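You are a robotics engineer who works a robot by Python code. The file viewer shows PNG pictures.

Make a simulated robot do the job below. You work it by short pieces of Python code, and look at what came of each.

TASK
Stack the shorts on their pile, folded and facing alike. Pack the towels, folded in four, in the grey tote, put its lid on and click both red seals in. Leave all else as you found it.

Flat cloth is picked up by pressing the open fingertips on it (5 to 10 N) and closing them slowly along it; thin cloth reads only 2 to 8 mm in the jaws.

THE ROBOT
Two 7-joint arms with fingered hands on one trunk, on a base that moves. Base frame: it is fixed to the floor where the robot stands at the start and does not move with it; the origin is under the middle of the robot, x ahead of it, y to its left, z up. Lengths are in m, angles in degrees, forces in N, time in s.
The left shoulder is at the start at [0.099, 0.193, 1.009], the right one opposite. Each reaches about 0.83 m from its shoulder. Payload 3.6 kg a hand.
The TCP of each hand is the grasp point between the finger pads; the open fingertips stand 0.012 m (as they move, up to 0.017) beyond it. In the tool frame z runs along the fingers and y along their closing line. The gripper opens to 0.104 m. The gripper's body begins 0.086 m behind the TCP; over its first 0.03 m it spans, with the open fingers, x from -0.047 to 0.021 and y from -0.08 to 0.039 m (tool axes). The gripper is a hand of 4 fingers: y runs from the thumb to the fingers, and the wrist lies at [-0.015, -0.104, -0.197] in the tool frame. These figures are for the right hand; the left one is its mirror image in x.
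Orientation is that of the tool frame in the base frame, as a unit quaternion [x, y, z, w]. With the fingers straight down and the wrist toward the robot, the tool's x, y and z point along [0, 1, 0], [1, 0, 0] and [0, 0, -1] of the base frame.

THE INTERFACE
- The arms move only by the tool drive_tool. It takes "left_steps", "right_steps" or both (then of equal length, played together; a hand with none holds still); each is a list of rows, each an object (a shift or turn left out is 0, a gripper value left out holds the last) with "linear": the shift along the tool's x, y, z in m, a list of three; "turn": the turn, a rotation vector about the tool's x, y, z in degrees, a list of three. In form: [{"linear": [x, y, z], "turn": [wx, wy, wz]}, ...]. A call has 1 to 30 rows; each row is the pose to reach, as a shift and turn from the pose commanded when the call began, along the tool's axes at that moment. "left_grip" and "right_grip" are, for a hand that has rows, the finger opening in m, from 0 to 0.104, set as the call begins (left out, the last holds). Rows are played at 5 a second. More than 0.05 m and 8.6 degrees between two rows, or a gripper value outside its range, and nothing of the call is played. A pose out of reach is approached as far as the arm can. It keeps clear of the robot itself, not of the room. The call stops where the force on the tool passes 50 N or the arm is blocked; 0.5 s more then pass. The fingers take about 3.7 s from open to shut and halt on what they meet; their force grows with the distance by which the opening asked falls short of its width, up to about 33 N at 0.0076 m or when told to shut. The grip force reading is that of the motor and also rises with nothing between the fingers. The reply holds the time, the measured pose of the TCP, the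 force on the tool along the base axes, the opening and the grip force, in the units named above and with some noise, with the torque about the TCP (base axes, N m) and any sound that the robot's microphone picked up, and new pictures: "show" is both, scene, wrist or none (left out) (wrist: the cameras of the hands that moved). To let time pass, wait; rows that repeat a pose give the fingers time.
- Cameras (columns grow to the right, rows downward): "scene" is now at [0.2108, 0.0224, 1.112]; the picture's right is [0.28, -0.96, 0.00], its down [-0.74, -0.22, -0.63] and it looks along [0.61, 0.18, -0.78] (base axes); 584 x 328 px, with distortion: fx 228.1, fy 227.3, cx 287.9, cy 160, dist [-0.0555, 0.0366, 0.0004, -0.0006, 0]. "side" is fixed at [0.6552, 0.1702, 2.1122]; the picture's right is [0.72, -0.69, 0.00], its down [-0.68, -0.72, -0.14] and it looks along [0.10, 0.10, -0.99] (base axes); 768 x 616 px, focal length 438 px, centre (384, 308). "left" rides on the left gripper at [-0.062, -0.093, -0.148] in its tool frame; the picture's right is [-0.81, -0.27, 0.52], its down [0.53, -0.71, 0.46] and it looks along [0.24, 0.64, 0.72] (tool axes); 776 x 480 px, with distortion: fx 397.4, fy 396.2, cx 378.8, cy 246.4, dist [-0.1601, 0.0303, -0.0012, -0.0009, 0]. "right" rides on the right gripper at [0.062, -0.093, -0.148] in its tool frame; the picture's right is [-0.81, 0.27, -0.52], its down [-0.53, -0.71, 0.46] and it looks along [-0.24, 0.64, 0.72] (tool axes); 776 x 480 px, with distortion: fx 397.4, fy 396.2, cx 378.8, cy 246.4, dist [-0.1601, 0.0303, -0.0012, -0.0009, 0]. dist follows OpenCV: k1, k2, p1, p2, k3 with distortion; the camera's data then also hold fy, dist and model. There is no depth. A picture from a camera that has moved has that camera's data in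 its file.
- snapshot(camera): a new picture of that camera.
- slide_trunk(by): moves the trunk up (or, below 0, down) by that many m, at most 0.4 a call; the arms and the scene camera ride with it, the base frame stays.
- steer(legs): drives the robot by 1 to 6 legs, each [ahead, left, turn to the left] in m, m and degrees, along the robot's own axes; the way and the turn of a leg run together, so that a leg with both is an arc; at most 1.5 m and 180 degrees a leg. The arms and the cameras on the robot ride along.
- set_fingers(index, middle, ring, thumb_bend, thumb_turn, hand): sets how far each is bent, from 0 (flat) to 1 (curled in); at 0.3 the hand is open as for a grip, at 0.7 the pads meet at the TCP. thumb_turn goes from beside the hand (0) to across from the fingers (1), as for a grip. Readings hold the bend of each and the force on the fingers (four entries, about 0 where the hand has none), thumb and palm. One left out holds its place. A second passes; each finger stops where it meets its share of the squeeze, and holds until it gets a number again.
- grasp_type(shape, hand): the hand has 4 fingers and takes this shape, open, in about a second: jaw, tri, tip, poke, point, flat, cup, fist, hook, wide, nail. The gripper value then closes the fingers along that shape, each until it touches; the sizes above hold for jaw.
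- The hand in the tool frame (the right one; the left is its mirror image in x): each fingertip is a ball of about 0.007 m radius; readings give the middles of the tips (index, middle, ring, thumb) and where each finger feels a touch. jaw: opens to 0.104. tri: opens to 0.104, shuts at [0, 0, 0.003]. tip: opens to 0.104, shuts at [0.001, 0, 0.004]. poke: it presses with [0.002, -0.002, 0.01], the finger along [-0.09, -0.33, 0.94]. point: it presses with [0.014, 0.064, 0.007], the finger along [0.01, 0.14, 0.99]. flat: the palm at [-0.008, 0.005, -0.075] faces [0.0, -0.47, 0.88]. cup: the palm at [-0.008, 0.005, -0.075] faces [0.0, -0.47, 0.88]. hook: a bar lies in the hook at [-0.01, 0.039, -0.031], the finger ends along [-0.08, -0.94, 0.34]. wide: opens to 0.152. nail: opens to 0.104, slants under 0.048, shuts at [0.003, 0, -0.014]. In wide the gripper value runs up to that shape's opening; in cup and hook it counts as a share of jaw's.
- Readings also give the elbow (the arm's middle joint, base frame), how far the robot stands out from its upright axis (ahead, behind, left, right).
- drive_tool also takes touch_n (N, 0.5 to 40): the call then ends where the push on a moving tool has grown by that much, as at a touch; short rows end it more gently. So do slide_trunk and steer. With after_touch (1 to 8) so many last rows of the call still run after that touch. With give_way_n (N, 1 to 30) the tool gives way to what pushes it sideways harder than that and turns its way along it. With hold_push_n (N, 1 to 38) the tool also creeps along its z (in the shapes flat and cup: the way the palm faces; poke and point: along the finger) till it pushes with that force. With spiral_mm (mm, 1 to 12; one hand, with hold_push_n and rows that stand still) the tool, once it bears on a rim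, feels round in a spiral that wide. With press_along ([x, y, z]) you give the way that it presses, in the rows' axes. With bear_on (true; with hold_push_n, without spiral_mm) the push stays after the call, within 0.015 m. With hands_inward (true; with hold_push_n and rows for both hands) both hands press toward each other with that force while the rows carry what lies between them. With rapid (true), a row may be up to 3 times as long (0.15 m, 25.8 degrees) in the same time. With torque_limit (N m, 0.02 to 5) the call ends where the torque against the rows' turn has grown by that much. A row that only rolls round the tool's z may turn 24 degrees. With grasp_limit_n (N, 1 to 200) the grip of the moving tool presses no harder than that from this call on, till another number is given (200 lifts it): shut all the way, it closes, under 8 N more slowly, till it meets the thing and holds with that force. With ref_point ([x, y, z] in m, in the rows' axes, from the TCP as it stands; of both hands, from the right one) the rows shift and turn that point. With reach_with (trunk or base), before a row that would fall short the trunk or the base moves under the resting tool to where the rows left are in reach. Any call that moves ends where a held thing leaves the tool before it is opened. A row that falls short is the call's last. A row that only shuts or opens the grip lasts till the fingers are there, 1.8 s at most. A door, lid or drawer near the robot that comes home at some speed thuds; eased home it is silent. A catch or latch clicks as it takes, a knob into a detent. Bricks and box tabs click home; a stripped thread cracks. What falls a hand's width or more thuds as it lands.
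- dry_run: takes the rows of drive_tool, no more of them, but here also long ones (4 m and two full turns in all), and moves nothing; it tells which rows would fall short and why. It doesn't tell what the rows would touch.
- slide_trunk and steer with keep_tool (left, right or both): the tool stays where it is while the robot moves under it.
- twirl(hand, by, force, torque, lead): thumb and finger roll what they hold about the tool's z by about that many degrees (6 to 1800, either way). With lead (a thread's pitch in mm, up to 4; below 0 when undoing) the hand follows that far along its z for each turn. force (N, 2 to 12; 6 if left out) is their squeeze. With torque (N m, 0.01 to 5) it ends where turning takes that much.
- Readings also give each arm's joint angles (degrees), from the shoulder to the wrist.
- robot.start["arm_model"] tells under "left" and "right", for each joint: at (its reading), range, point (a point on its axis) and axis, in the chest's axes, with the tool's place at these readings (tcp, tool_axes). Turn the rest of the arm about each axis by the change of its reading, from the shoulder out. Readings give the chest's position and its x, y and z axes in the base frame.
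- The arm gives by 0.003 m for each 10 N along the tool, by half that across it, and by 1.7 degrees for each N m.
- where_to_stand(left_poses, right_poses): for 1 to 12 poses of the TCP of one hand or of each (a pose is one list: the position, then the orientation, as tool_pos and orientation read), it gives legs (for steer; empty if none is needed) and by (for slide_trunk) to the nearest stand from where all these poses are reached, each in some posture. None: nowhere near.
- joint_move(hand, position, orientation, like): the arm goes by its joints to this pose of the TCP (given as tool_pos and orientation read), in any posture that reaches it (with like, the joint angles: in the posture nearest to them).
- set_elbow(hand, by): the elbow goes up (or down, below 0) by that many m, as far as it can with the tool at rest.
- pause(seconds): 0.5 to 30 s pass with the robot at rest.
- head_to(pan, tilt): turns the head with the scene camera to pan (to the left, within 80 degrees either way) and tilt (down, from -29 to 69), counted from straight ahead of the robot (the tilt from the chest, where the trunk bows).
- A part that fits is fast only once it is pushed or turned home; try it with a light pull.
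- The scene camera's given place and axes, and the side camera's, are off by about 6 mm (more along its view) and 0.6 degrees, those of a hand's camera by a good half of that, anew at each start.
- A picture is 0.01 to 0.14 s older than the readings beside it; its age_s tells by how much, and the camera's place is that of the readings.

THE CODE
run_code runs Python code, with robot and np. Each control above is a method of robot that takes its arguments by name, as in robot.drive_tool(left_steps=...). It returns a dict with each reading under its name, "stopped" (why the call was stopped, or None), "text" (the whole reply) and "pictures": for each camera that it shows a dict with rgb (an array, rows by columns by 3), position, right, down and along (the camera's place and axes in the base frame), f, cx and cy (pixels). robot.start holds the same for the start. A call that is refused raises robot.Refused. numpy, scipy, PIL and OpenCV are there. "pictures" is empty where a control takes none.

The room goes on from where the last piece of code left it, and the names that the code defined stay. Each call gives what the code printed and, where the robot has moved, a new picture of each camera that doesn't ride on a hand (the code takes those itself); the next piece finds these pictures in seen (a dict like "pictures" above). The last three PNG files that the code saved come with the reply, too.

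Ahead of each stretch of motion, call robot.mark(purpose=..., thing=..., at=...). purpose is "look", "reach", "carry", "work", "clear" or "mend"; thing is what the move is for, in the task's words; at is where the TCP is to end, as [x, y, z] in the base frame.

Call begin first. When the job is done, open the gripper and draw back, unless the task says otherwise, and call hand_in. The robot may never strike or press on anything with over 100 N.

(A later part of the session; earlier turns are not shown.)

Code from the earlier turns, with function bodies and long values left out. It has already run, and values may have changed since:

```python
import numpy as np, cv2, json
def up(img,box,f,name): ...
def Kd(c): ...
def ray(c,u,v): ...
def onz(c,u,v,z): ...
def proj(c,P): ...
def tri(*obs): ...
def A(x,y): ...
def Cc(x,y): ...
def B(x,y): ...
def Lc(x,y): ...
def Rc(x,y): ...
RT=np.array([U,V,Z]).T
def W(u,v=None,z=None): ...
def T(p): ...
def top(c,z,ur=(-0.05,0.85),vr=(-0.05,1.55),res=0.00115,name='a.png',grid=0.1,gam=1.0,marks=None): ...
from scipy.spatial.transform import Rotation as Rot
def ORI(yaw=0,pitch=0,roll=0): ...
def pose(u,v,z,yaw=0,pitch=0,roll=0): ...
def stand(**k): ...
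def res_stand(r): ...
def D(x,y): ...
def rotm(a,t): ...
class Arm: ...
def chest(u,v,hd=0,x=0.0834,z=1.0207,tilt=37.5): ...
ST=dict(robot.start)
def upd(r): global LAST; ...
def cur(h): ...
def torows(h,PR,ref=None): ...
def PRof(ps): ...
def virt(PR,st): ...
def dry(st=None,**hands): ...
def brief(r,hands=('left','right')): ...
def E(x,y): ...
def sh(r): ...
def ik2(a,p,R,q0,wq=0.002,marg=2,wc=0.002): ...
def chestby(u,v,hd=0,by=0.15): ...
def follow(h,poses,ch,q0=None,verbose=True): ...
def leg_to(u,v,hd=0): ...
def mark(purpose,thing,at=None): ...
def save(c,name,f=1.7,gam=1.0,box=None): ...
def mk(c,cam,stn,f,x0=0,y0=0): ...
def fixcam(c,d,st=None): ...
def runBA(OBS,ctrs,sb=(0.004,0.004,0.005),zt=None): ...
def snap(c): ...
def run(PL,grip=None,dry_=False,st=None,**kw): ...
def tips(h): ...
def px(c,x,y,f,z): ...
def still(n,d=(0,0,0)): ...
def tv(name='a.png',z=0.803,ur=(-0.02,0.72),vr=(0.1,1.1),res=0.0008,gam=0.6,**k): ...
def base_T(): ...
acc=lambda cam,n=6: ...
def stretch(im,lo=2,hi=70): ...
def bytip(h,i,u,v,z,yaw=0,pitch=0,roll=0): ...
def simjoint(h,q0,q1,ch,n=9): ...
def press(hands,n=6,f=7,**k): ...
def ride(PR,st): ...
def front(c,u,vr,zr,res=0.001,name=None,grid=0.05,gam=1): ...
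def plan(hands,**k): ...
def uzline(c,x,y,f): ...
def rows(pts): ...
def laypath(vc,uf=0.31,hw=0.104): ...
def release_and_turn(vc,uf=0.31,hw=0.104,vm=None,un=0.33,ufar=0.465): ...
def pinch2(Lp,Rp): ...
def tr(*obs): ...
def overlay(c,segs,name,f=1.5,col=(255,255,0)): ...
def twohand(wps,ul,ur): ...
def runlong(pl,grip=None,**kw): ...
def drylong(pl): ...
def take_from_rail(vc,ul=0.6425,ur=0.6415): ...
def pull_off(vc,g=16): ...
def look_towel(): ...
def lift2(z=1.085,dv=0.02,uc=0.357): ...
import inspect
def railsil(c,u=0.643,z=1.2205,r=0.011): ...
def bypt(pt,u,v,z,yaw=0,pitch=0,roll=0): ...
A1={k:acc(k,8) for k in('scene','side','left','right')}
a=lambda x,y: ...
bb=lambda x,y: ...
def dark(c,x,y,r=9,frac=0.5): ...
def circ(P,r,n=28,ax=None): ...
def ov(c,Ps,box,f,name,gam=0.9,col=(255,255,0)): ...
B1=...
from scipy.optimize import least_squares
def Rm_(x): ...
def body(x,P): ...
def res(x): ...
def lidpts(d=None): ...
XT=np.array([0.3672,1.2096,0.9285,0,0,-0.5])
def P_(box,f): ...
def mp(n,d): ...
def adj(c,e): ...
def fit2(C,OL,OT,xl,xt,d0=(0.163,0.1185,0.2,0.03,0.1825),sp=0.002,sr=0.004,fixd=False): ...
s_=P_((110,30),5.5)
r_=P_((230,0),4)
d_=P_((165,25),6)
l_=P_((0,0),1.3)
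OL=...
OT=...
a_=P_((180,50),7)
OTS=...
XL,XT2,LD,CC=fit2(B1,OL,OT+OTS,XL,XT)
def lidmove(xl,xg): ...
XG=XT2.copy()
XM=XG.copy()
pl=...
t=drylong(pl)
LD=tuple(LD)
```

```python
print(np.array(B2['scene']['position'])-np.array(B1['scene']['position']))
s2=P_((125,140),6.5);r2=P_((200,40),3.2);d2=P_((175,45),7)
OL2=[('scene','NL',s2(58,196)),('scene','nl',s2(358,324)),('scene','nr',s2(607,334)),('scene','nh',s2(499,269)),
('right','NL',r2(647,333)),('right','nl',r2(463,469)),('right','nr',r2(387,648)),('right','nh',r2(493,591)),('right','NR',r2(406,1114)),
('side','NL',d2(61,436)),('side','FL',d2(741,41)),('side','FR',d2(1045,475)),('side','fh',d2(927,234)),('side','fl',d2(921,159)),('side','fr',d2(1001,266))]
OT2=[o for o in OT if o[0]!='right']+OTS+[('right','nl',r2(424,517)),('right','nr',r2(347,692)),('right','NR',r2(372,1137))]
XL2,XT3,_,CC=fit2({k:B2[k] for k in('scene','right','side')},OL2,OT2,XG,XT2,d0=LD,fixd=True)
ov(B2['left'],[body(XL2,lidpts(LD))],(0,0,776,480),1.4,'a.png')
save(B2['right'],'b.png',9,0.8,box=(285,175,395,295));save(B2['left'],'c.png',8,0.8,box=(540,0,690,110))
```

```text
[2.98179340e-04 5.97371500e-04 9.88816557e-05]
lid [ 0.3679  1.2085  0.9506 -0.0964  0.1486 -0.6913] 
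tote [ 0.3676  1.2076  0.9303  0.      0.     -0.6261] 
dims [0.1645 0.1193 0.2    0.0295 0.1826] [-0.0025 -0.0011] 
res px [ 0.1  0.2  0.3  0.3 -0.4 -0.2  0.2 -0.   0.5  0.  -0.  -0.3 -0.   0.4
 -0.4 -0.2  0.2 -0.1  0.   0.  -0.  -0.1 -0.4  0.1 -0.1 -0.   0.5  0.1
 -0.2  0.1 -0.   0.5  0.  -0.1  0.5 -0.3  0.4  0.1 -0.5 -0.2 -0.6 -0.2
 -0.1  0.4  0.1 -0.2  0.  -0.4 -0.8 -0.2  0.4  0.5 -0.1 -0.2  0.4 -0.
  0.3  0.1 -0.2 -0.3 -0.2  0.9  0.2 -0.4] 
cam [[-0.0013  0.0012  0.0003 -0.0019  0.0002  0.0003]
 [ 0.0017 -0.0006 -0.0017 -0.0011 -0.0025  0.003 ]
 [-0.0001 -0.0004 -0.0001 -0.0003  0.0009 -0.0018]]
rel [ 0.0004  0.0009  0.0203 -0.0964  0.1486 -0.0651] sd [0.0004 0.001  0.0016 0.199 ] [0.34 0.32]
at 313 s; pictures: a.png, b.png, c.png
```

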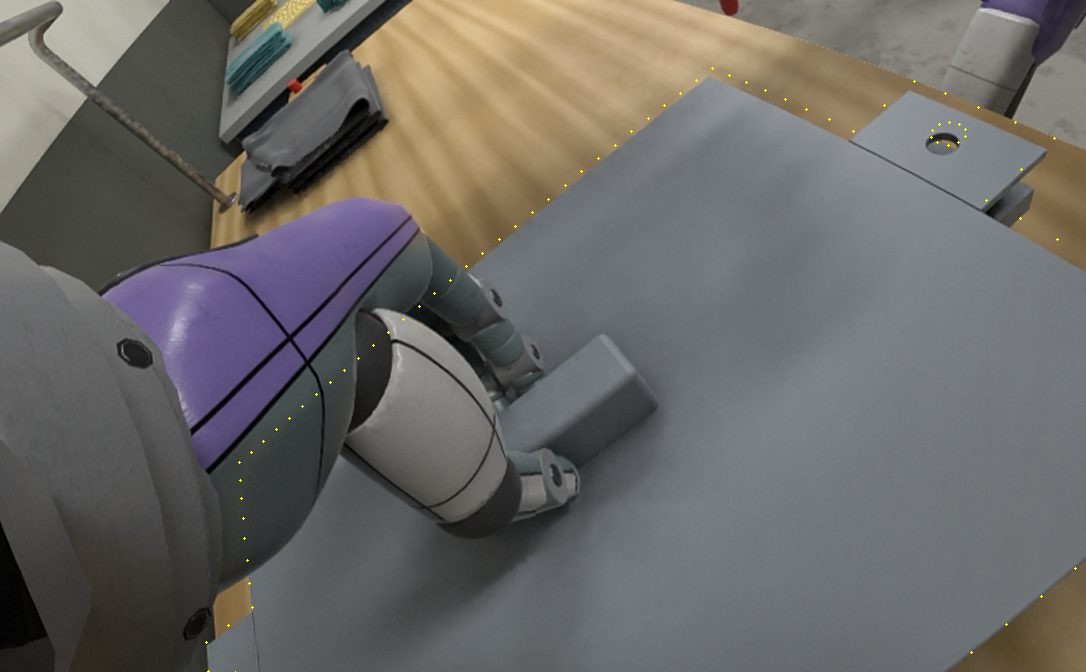

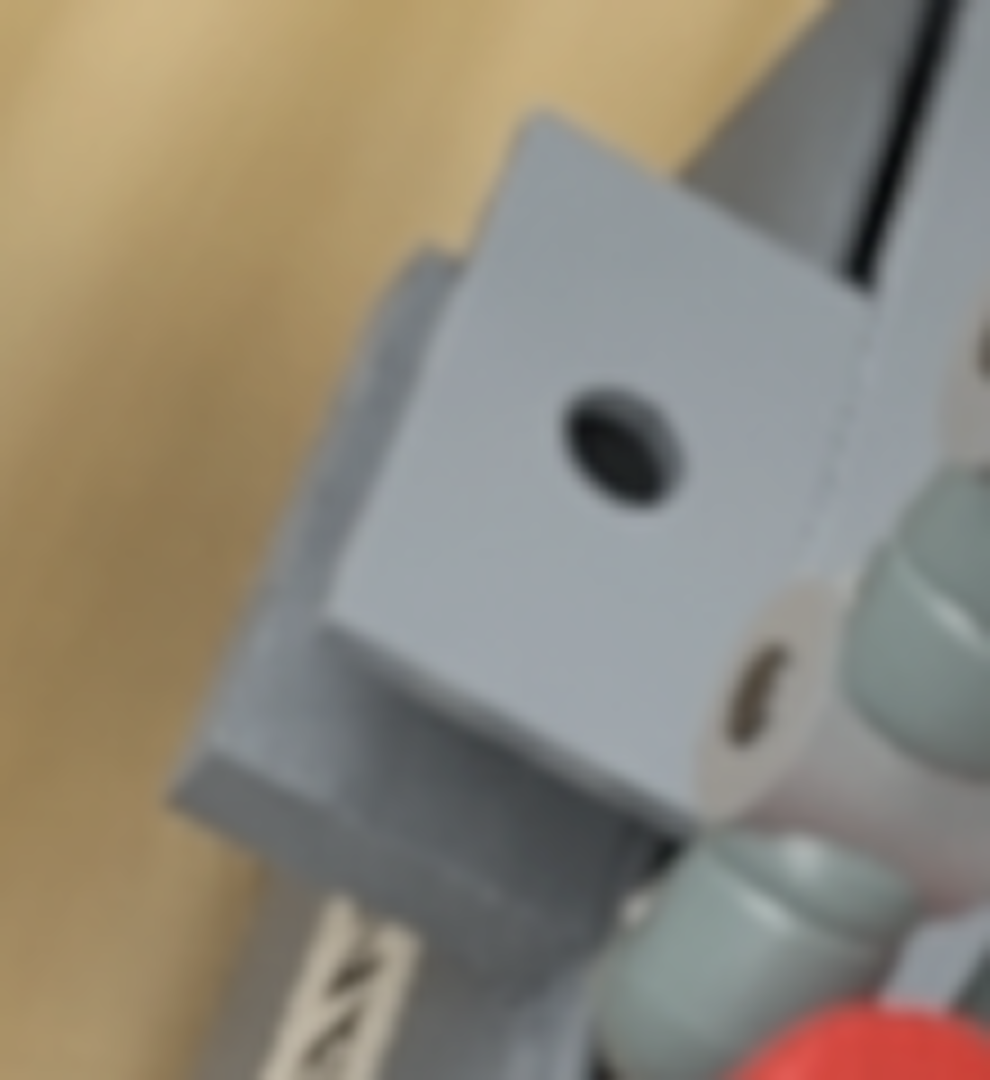

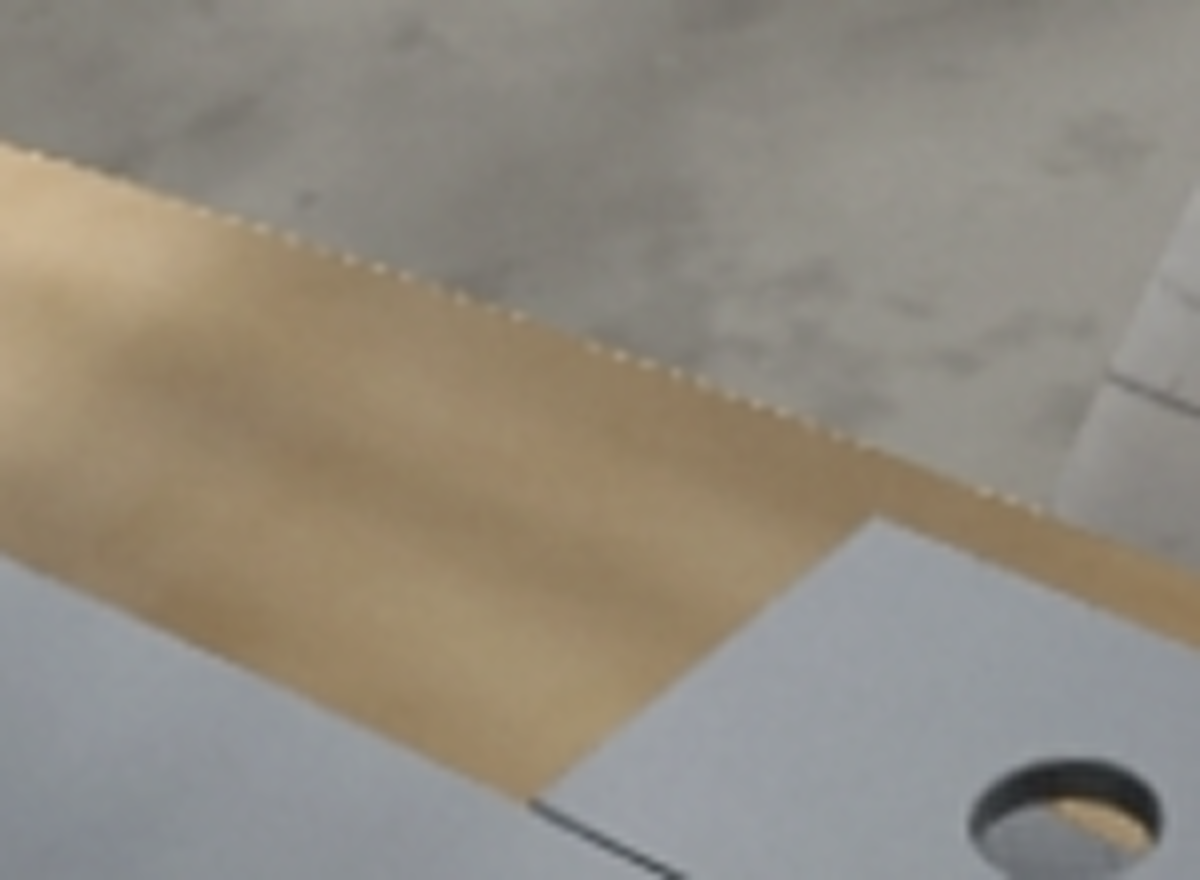

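```python
l2=P_((0,0),1.4);l3=P_((540,0),8)
OL3=OL2+[('left','NR',l2(709,77)),('left','nr',l3(877,516)),('left','nl',l2(1047,150)),('left','nh',l3(1065,822)),('left','fr',l2(208,643))]
OT3=OT2+[('left','nl',l2(1033,188))]
XL2,XT3,_,CC=fit2(B2,OL3,OT3,XG,XT2,d0=LD,fixd=True)
save(B2['left'],'a.png',9,0.8,box=(660,80,776,180))
```

```text
lid [ 0.3693  1.2085  0.9492  0.1385  0.27   -0.7434] 
tote [ 0.3688  1.2071  0.9298  0.      0.     -0.7102] 
dims [0.1644 0.1193 0.2    0.0296 0.1826] [-0.0023 -0.0011] 
res px [ 0.1  0.1  0.2  0.3 -0.4 -0.1  0.1  0.   0.6 -0.   0.  -0.4 -0.1  0.6
 -0.4 -0.1  0.3 -0.3  0.  -0.1 -0.1 -0.1 -0.4  0.2 -0.1  0.   0.5  0.1
 -0.2  0.2  0.4 -0.6 -0.1  0.6 -0.4 -0.4  0.1  0.2 -0.1  0.2  0.1  0.5
 -0.  -0.1  0.5 -0.2  0.5  0.  -0.5 -0.3 -0.5 -0.3 -0.1  0.4  0.2 -0.2
  0.  -0.4 -0.7 -0.3  0.5  0.4 -0.1 -0.2  0.4 -0.   0.3  0.  -0.2 -0.4
 -0.2  1.   0.2 -0.3  0.2 -0. ] 
cam [[-0.0018  0.0011  0.0012 -0.001   0.0013  0.0025]
 [ 0.0024 -0.001  -0.0022 -0.0008 -0.0033  0.0014]
 [-0.0007  0.001   0.0002 -0.002  -0.     -0.0011]
 [-0.     -0.0006 -0.0003 -0.0005  0.0011 -0.0034]]
rel [ 0.0005  0.0014  0.0194  0.1385  0.27   -0.0331] sd [0.0002 0.0005 0.0008 0.1455] [0.22 0.19]
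at 313 s; pictures: a.png
```

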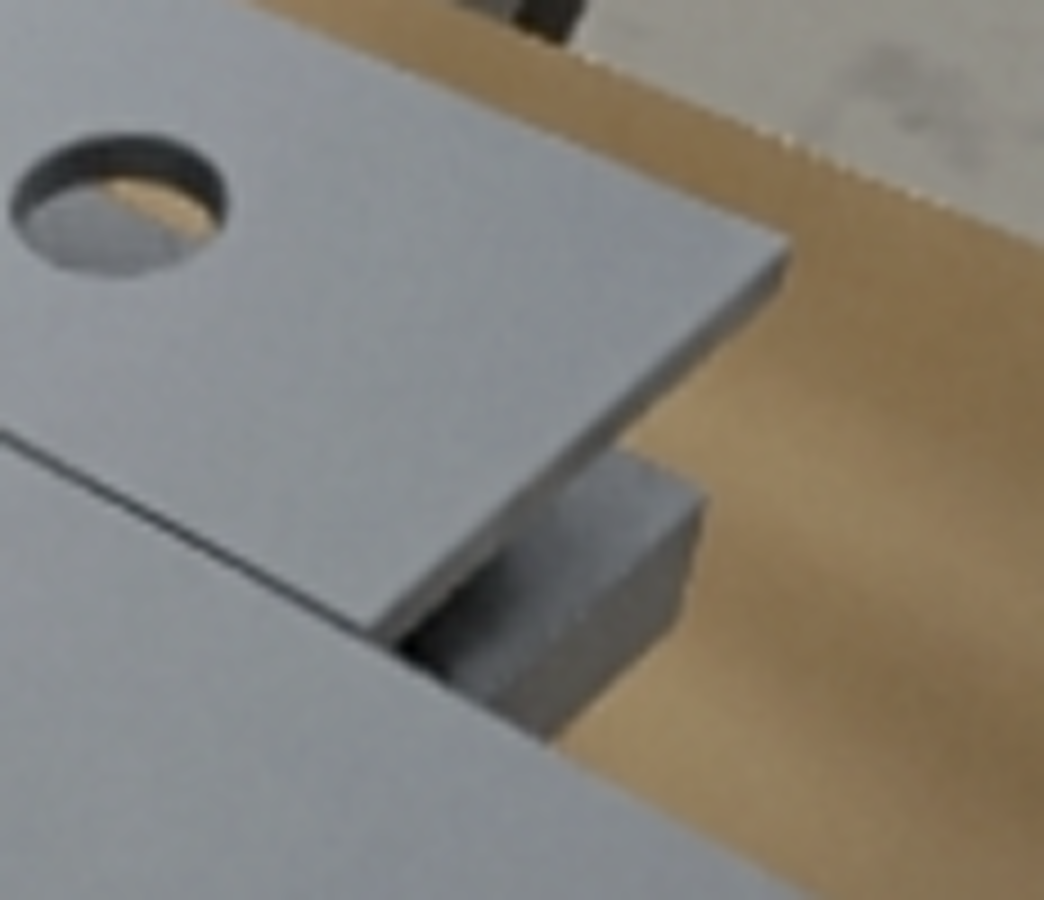

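```python
def rel(h,ds):
    p,R=cur(h);return [dict(linear=[float(x) for x in R.T@RT@np.array(d)]) for d in ds]
p0=T(cur('left')[0])
mark('carry','lid',(p0[0]-0.0005,p0[1]-0.001,p0[2]-0.017))
ds=[(-0.0004,-0.0008,-0.003),(-0.0005,-0.001,-0.0065)]+[(-0.0005,-0.001,-z) for z in (0.0095,0.012,0.0142,0.0162,0.018,0.0195,0.021)]
r=upd(robot.drive_tool(left_steps=rel('left',ds),touch_n=8));brief(r,['left']);print(T(cur('left')[0])-p0,ST['left_ft_torque'])
B3={k:acc(k,8) for k in('left','right','scene','side')}
save(B3['left'],'a.png',9,0.8,box=(600,60,776,180));save(B3['right'],'b.png',9,0.8,box=(285,175,395,295));save(B3['scene'],'c.png',6.5,0.9,box=(125,120,295,220))
```

```text
t 315.5 stopped: stopped in row 9 (left hand): the force on the tool changed by as much as was asked; the commanded pose now lies on the row's line, as far along as the tool got
left T [0.3702 1.2058 0.9502] F [-0.2  0.3 -1.3] w 0.0151 gf 33.1 q [112, 35, -77, 66, 117, -84, -71] ff [20.2, 5.3, 4.1, 0.0, 29.9, 0.0]
    left joints allow a turn about the tool's z of: [50.0, -250.0] | stopped in row 9 (left hand): the force on the tool changed by as much as was asked; the commanded pose now lies on the row's line, as far along as the tool got
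[-0.00087491 -0.00137278 -0.0168    ] [-0.01, -0.07, 0.01]
at 315 s; pictures: scene, side, a.png, b.png, c.png
```

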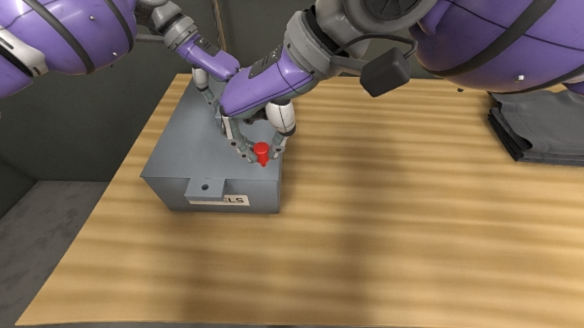

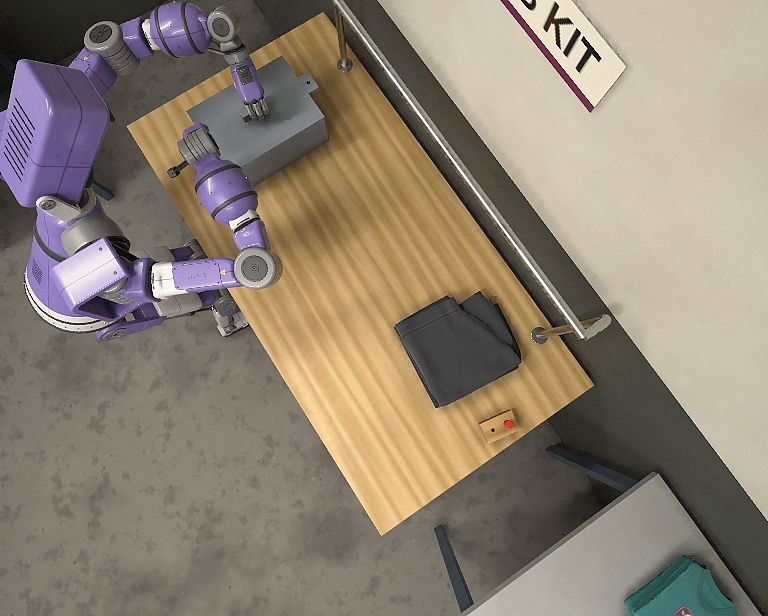

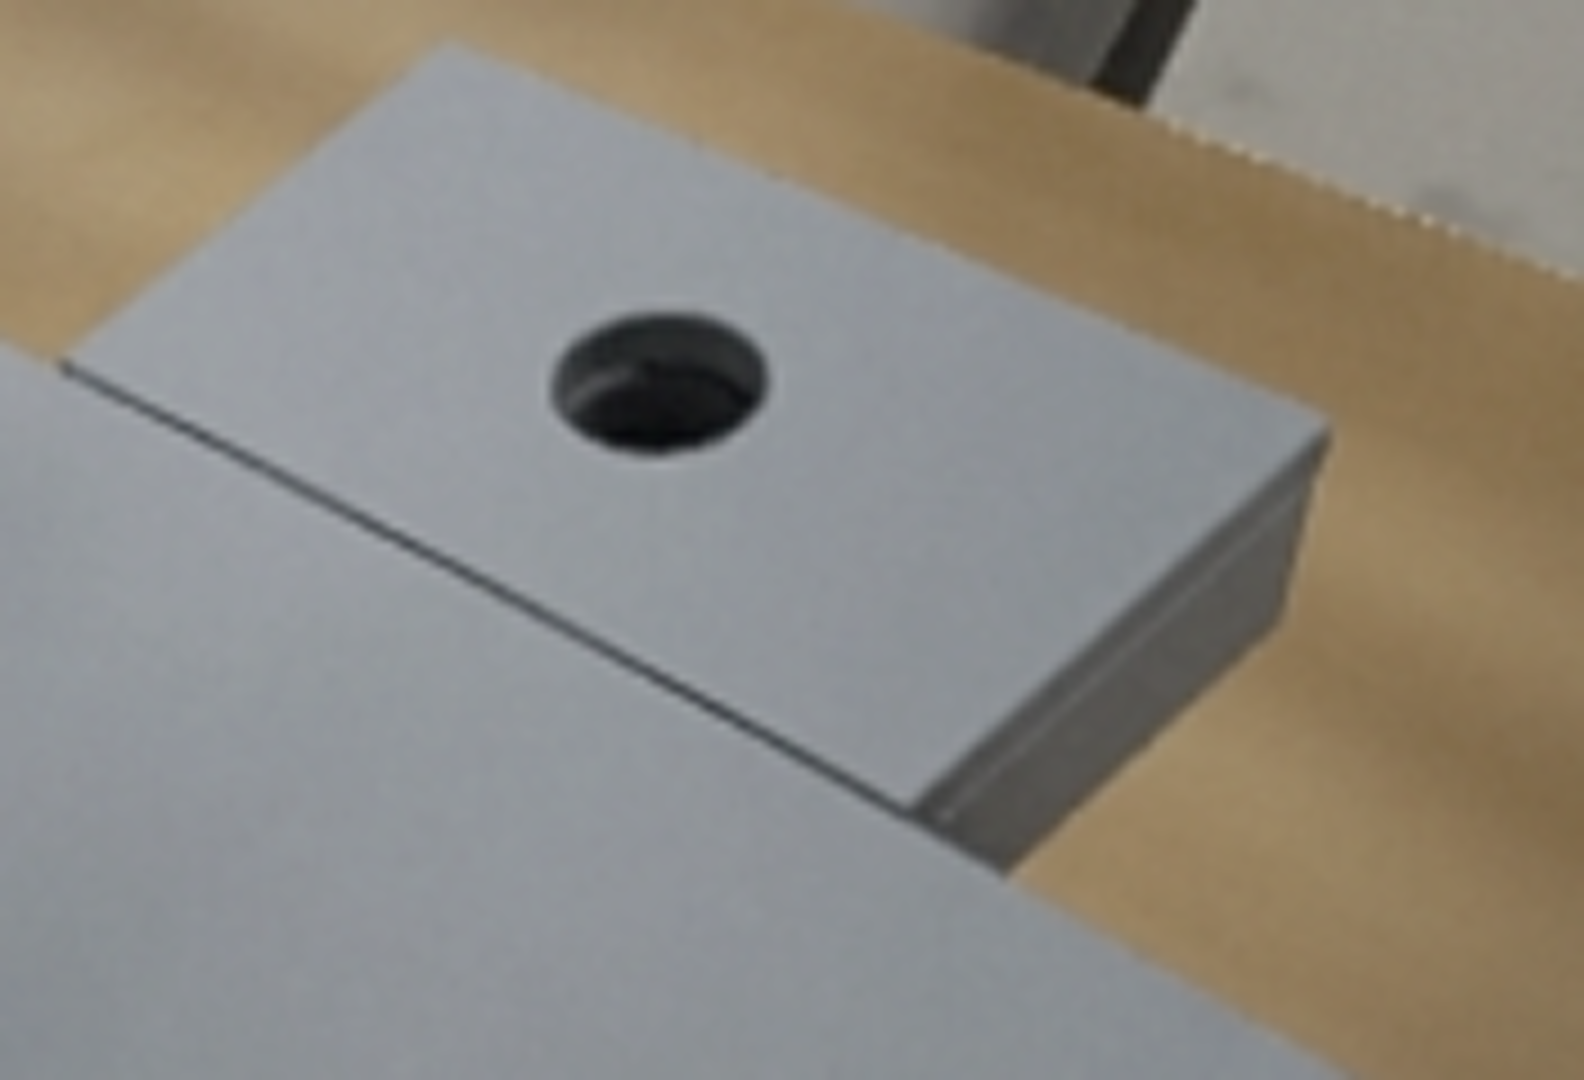

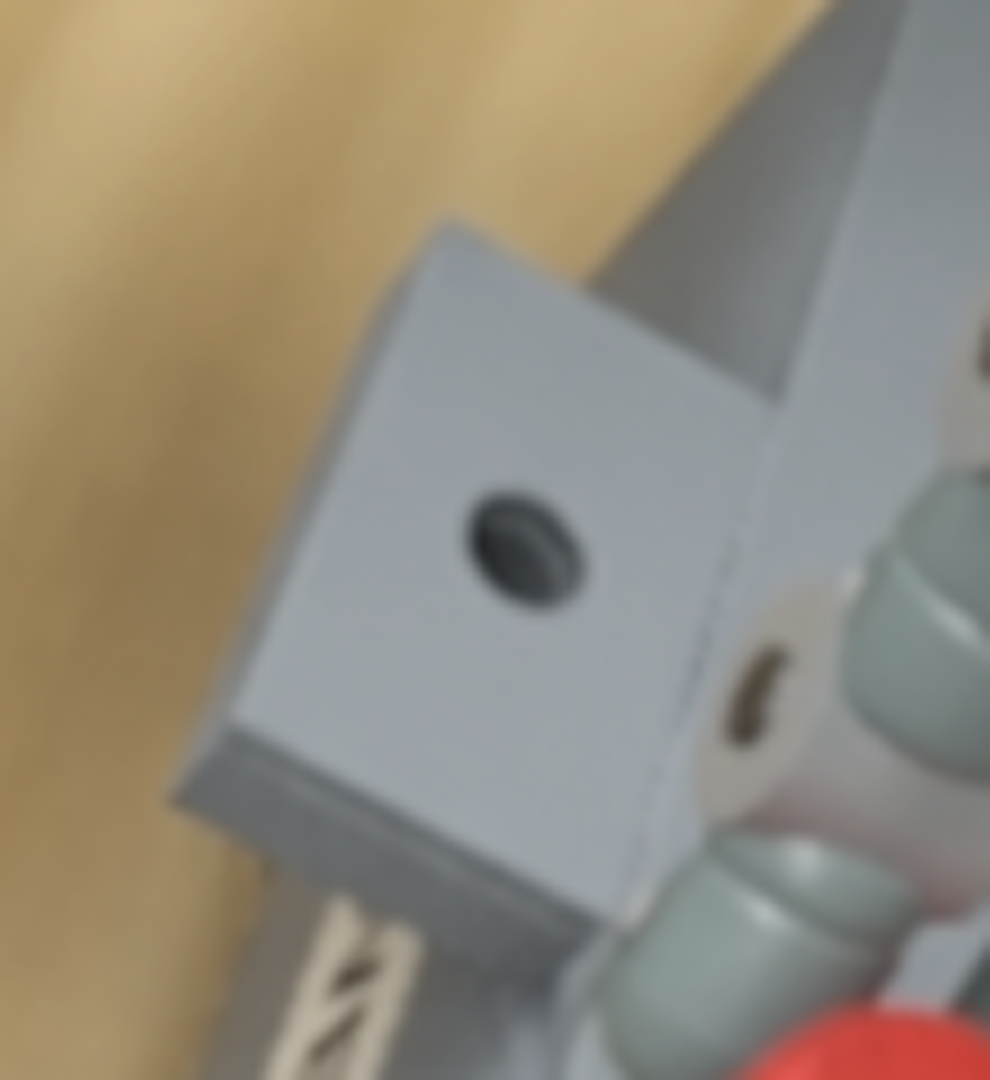

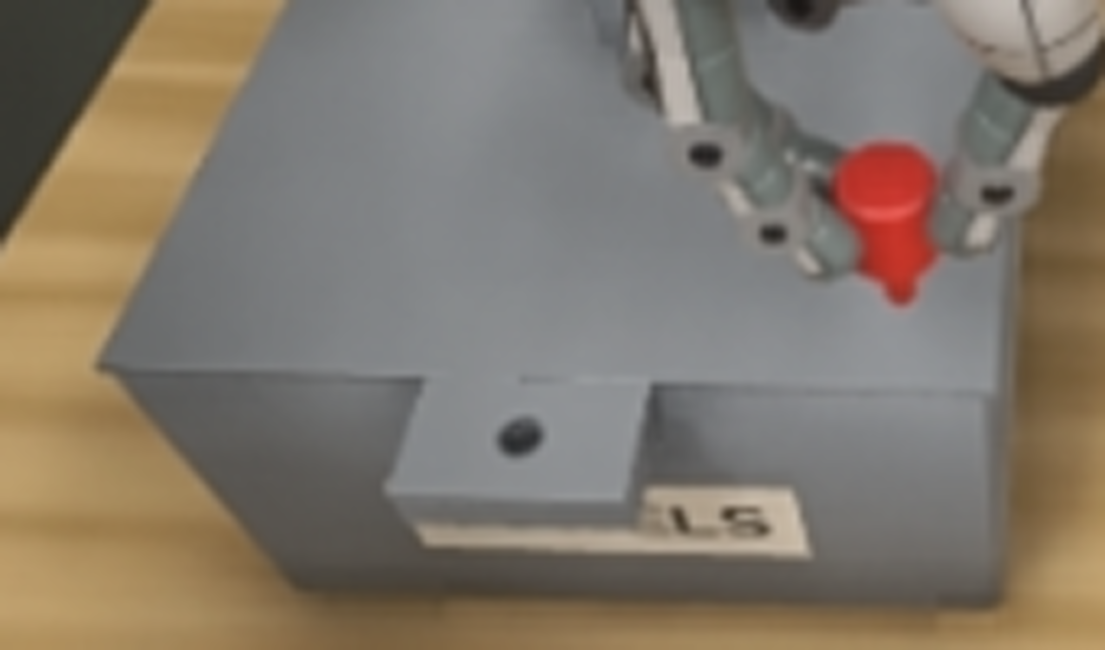

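```python
l4=P_((600,60),9);r4=P_((285,175),9);s4=P_((125,120),6.5)
X,e=tri((B3['left'],*l4(660,384)),(B3['right'],*r4(526,549)));print('hole L/R',T(X).round(4),e)
X,e=tri((B3['left'],*l4(660,384)),(B3['right'],*r4(526,549)),(B3['scene'],*s4(520,437)));print('hole 3',T(X).round(4),e)
for k,q in(('left',l4(660,384)),('right',r4(526,549)),('scene',s4(520,437))): print(k,T(onz(B3[k],*q,0.9325)).round(4))
def toolframe(c,h='right'):
    # tool pose at the time of a (calibrated) right-camera picture
    return cur(h)
sb=P_((335,90),14);lb=P_((340,0),14)
X,e=tri((B1['scene'],*sb(316,572)),(B1['left'],*lb(632,420)));print('tip B1',T(X).round(4),e)
R1=ORI(80.49,0,0);print(R1.T@(X-W(0.2569,0.9606,1.0299)))
print(ST['right_fingertips'])
p,R=cur('right')
def sealpts(o,ax,L=0.043):
    z=np.array(ax)/np.linalg.norm(ax);x=np.cross([0,1,0],z);x/=np.linalg.norm(x);A=np.c_[x,np.cross(z,x),z];o=np.array(o)
    return np.vstack([circ(o,0.011,24,A),circ(o+0.02*z,0.011,24,A),circ(o+(L-0.002)*z,0.004,12,A),[o+L*z]])
S0=sealpts((0,0,-0.004),(0,0,1))
ov(B3['right'],[p+S0@R.T],(320,260,430,370),9,'a.png');ov(B3['scene'],[p+S0@R.T],(240,130,285,175),20,'b.png')
ov(B3['side'],[body(np.r_[XT2[:2],0.9317,XT2[3:]],lidpts(LD))],(175,45,340,195),7,'c.png')
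```

```text
hole L/R [0.1861 1.2108 0.9325] [0.0024, 0.0024]
hole 3 [0.1864 1.2107 0.9329] [0.0021, 0.0027, 0.0007]
left [0.1884 1.2098 0.9325]
right [0.1844 1.2129 0.9325]
scene [0.1873 1.2105 0.9325]
tip B1 [0.261  0.9592 0.9954] [0.0004, 0.0004]
[-0.00427851 -0.00070785  0.0345    ]
[[0.0087, 0.0102, 0.003], [-0.0097, 0.0129, 0.0021], [-0.0248, -0.0046, -0.0655], [-0.0014, -0.0157, 0.0035]]
at 315 s; pictures: a.png, b.png, c.png
```

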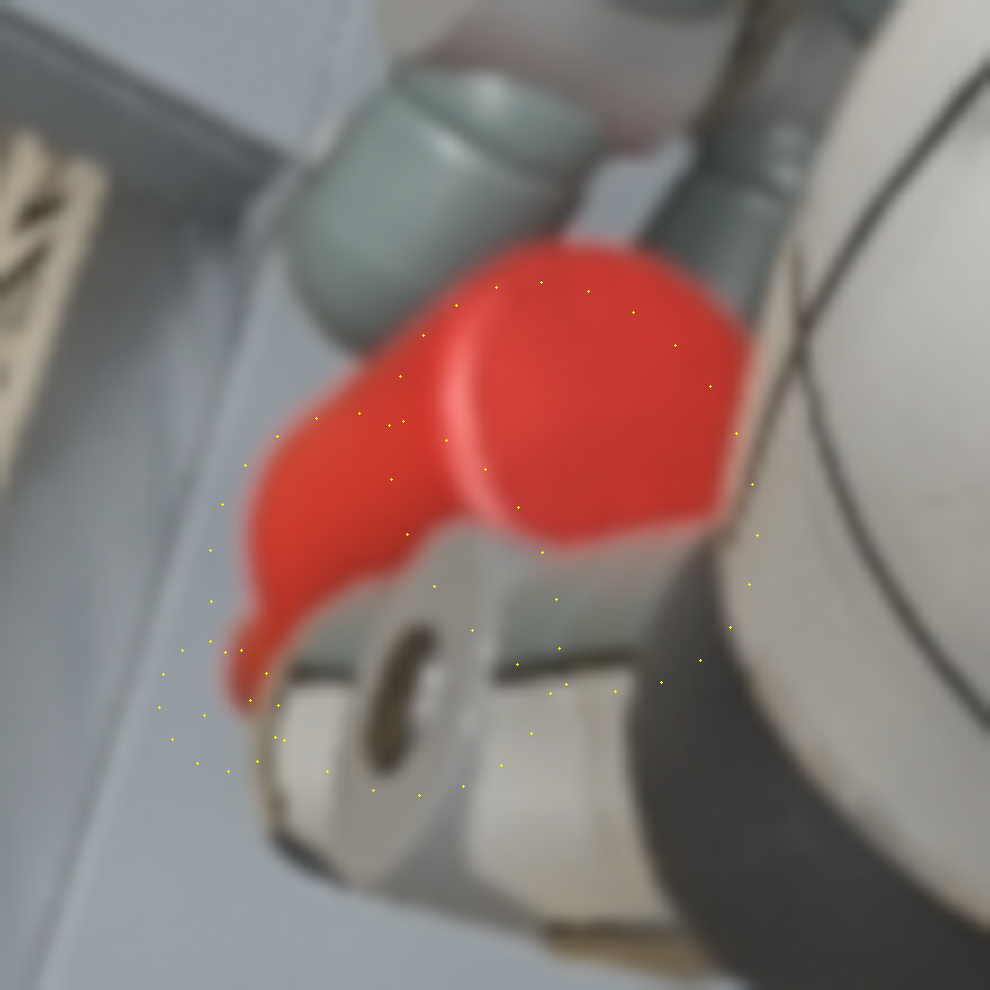

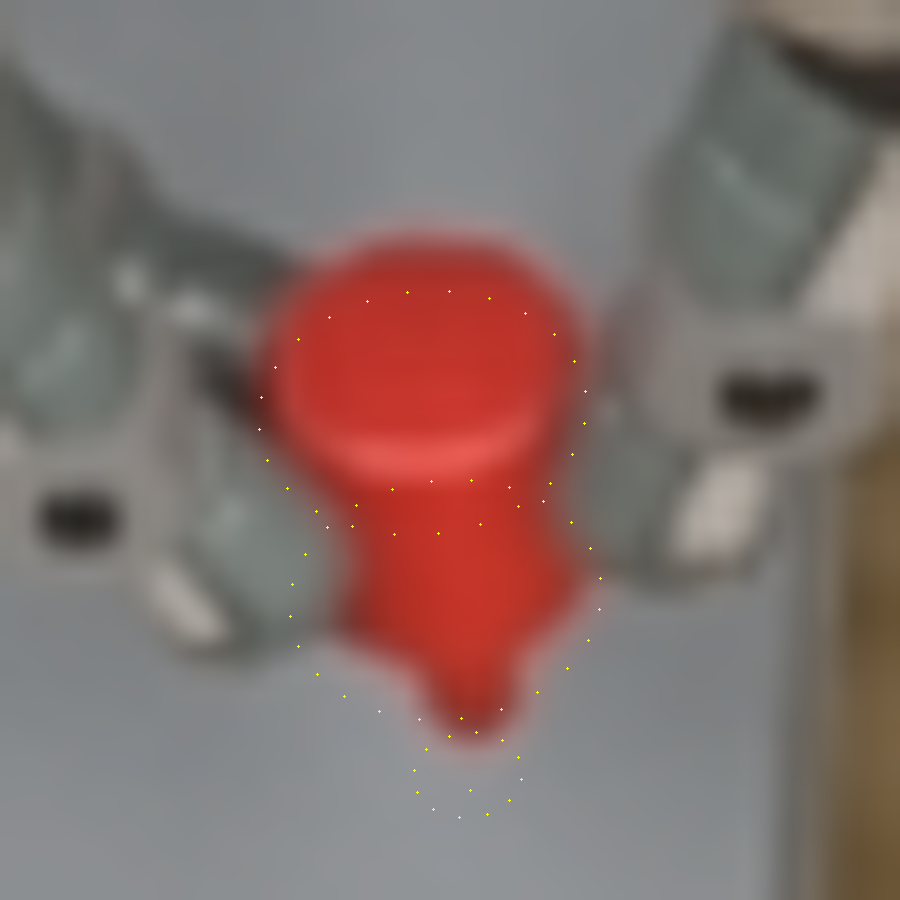

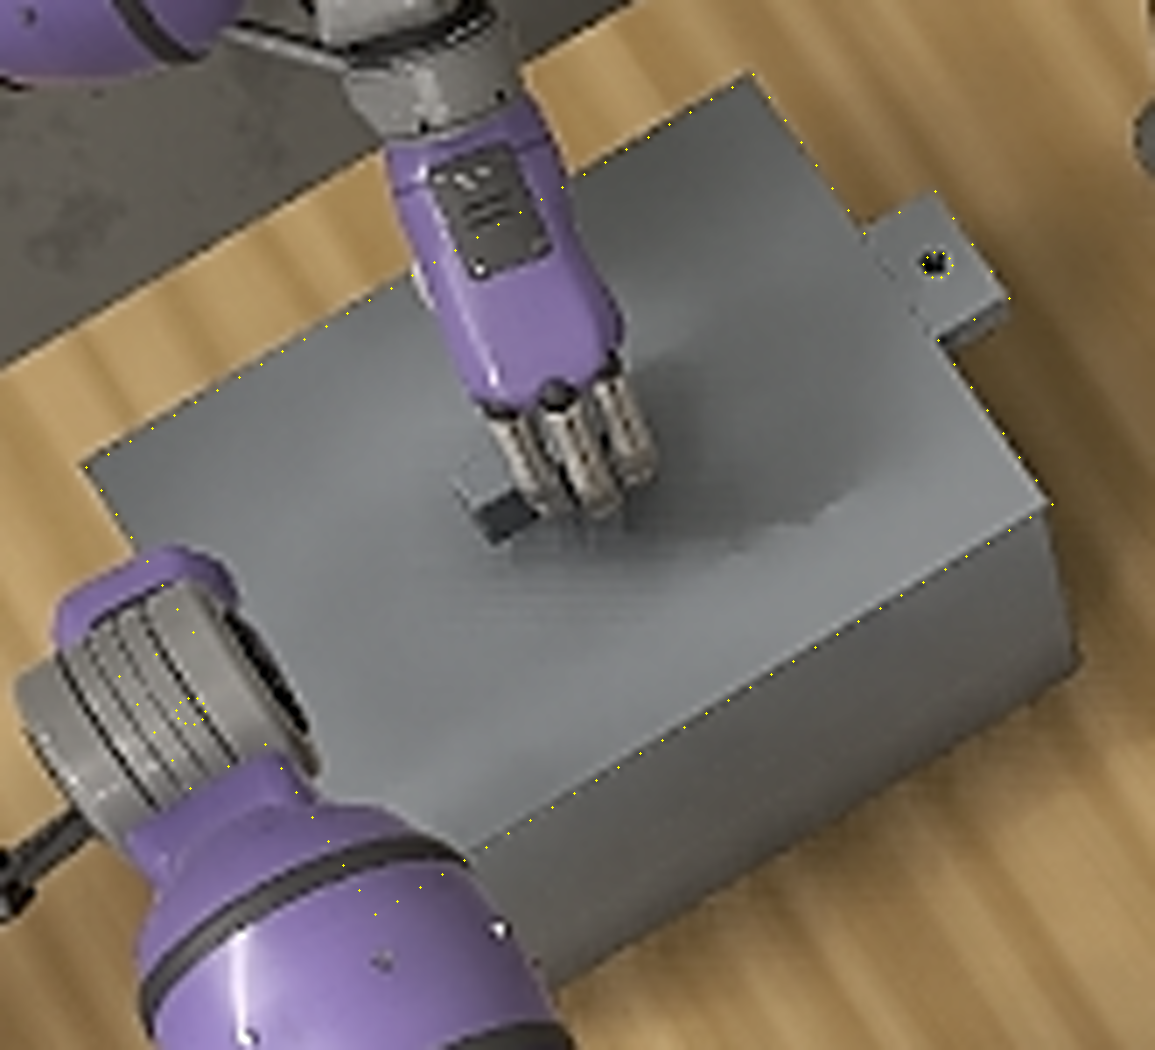

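```python
mark('work','lid',T(cur('left')[0]))
r=press(['left'],5,12,bear_on=True)
Rp=[(0.185,1.185,1.003,85,0),(0.1837,1.2117,0.979,85,0)]
pl=plan(dict(right=Rp),v=0.075,ease=0.7);t=drylong(pl);print(len(pl['right']),t)
if t.startswith('every'):
    mark('carry','red seals',Rp[-1])
    r=run(pl);brief(r,['left'])
    B4={k:acc(k,8) for k in('left','right','scene')}
    save(B4['left'],'a.png',8,0.8,box=(620,0,776,150));save(B4['right'],'b.png',9,0.8,box=(310,270,420,380));save(B4['scene'],'c.png',16,0.9,box=(170,145,235,205))
```

```text
t 317.0 stopped: None
left T [0.3702 1.2057 0.9496] F [1.5 1.9 9.1] w 0.0155 gf 32.5 q [111, 35, -77, 66, 117, -84, -71] ff [20.9, 5.4, 4.2, 0.1, 32.3, 0.1]
    left joints allow a turn about the tool's z of: [50.0, -250.0]
11 every row is in reach
t 319.6 stopped: None
right T [0.1835 1.2119 0.9795] F [0.5 0.7 0.3] w 0.0122 gf 23.1 q [114, 16, -81, 112, 81, -63, 12] ff [10.8, 14.8, 0.0, 0.0, 20.5, 0.0]
    right joints allow a turn about the tool's z of: [150.0, -130.0]
t 319.6 stopped: None
left T [0.3699 1.2058 0.9496] F [1.  1.9 8.9] w 0.0155 gf 33.2 q [111, 35, -77, 66, 117, -84, -71] ff [21.2, 5.7, 4.2, 0.0, 32.7, 0.0]
    right joints allow a turn about the tool's z of: [150.0, -130.0]
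at 320 s; pictures: scene, side, a.png, b.png, c.png
```

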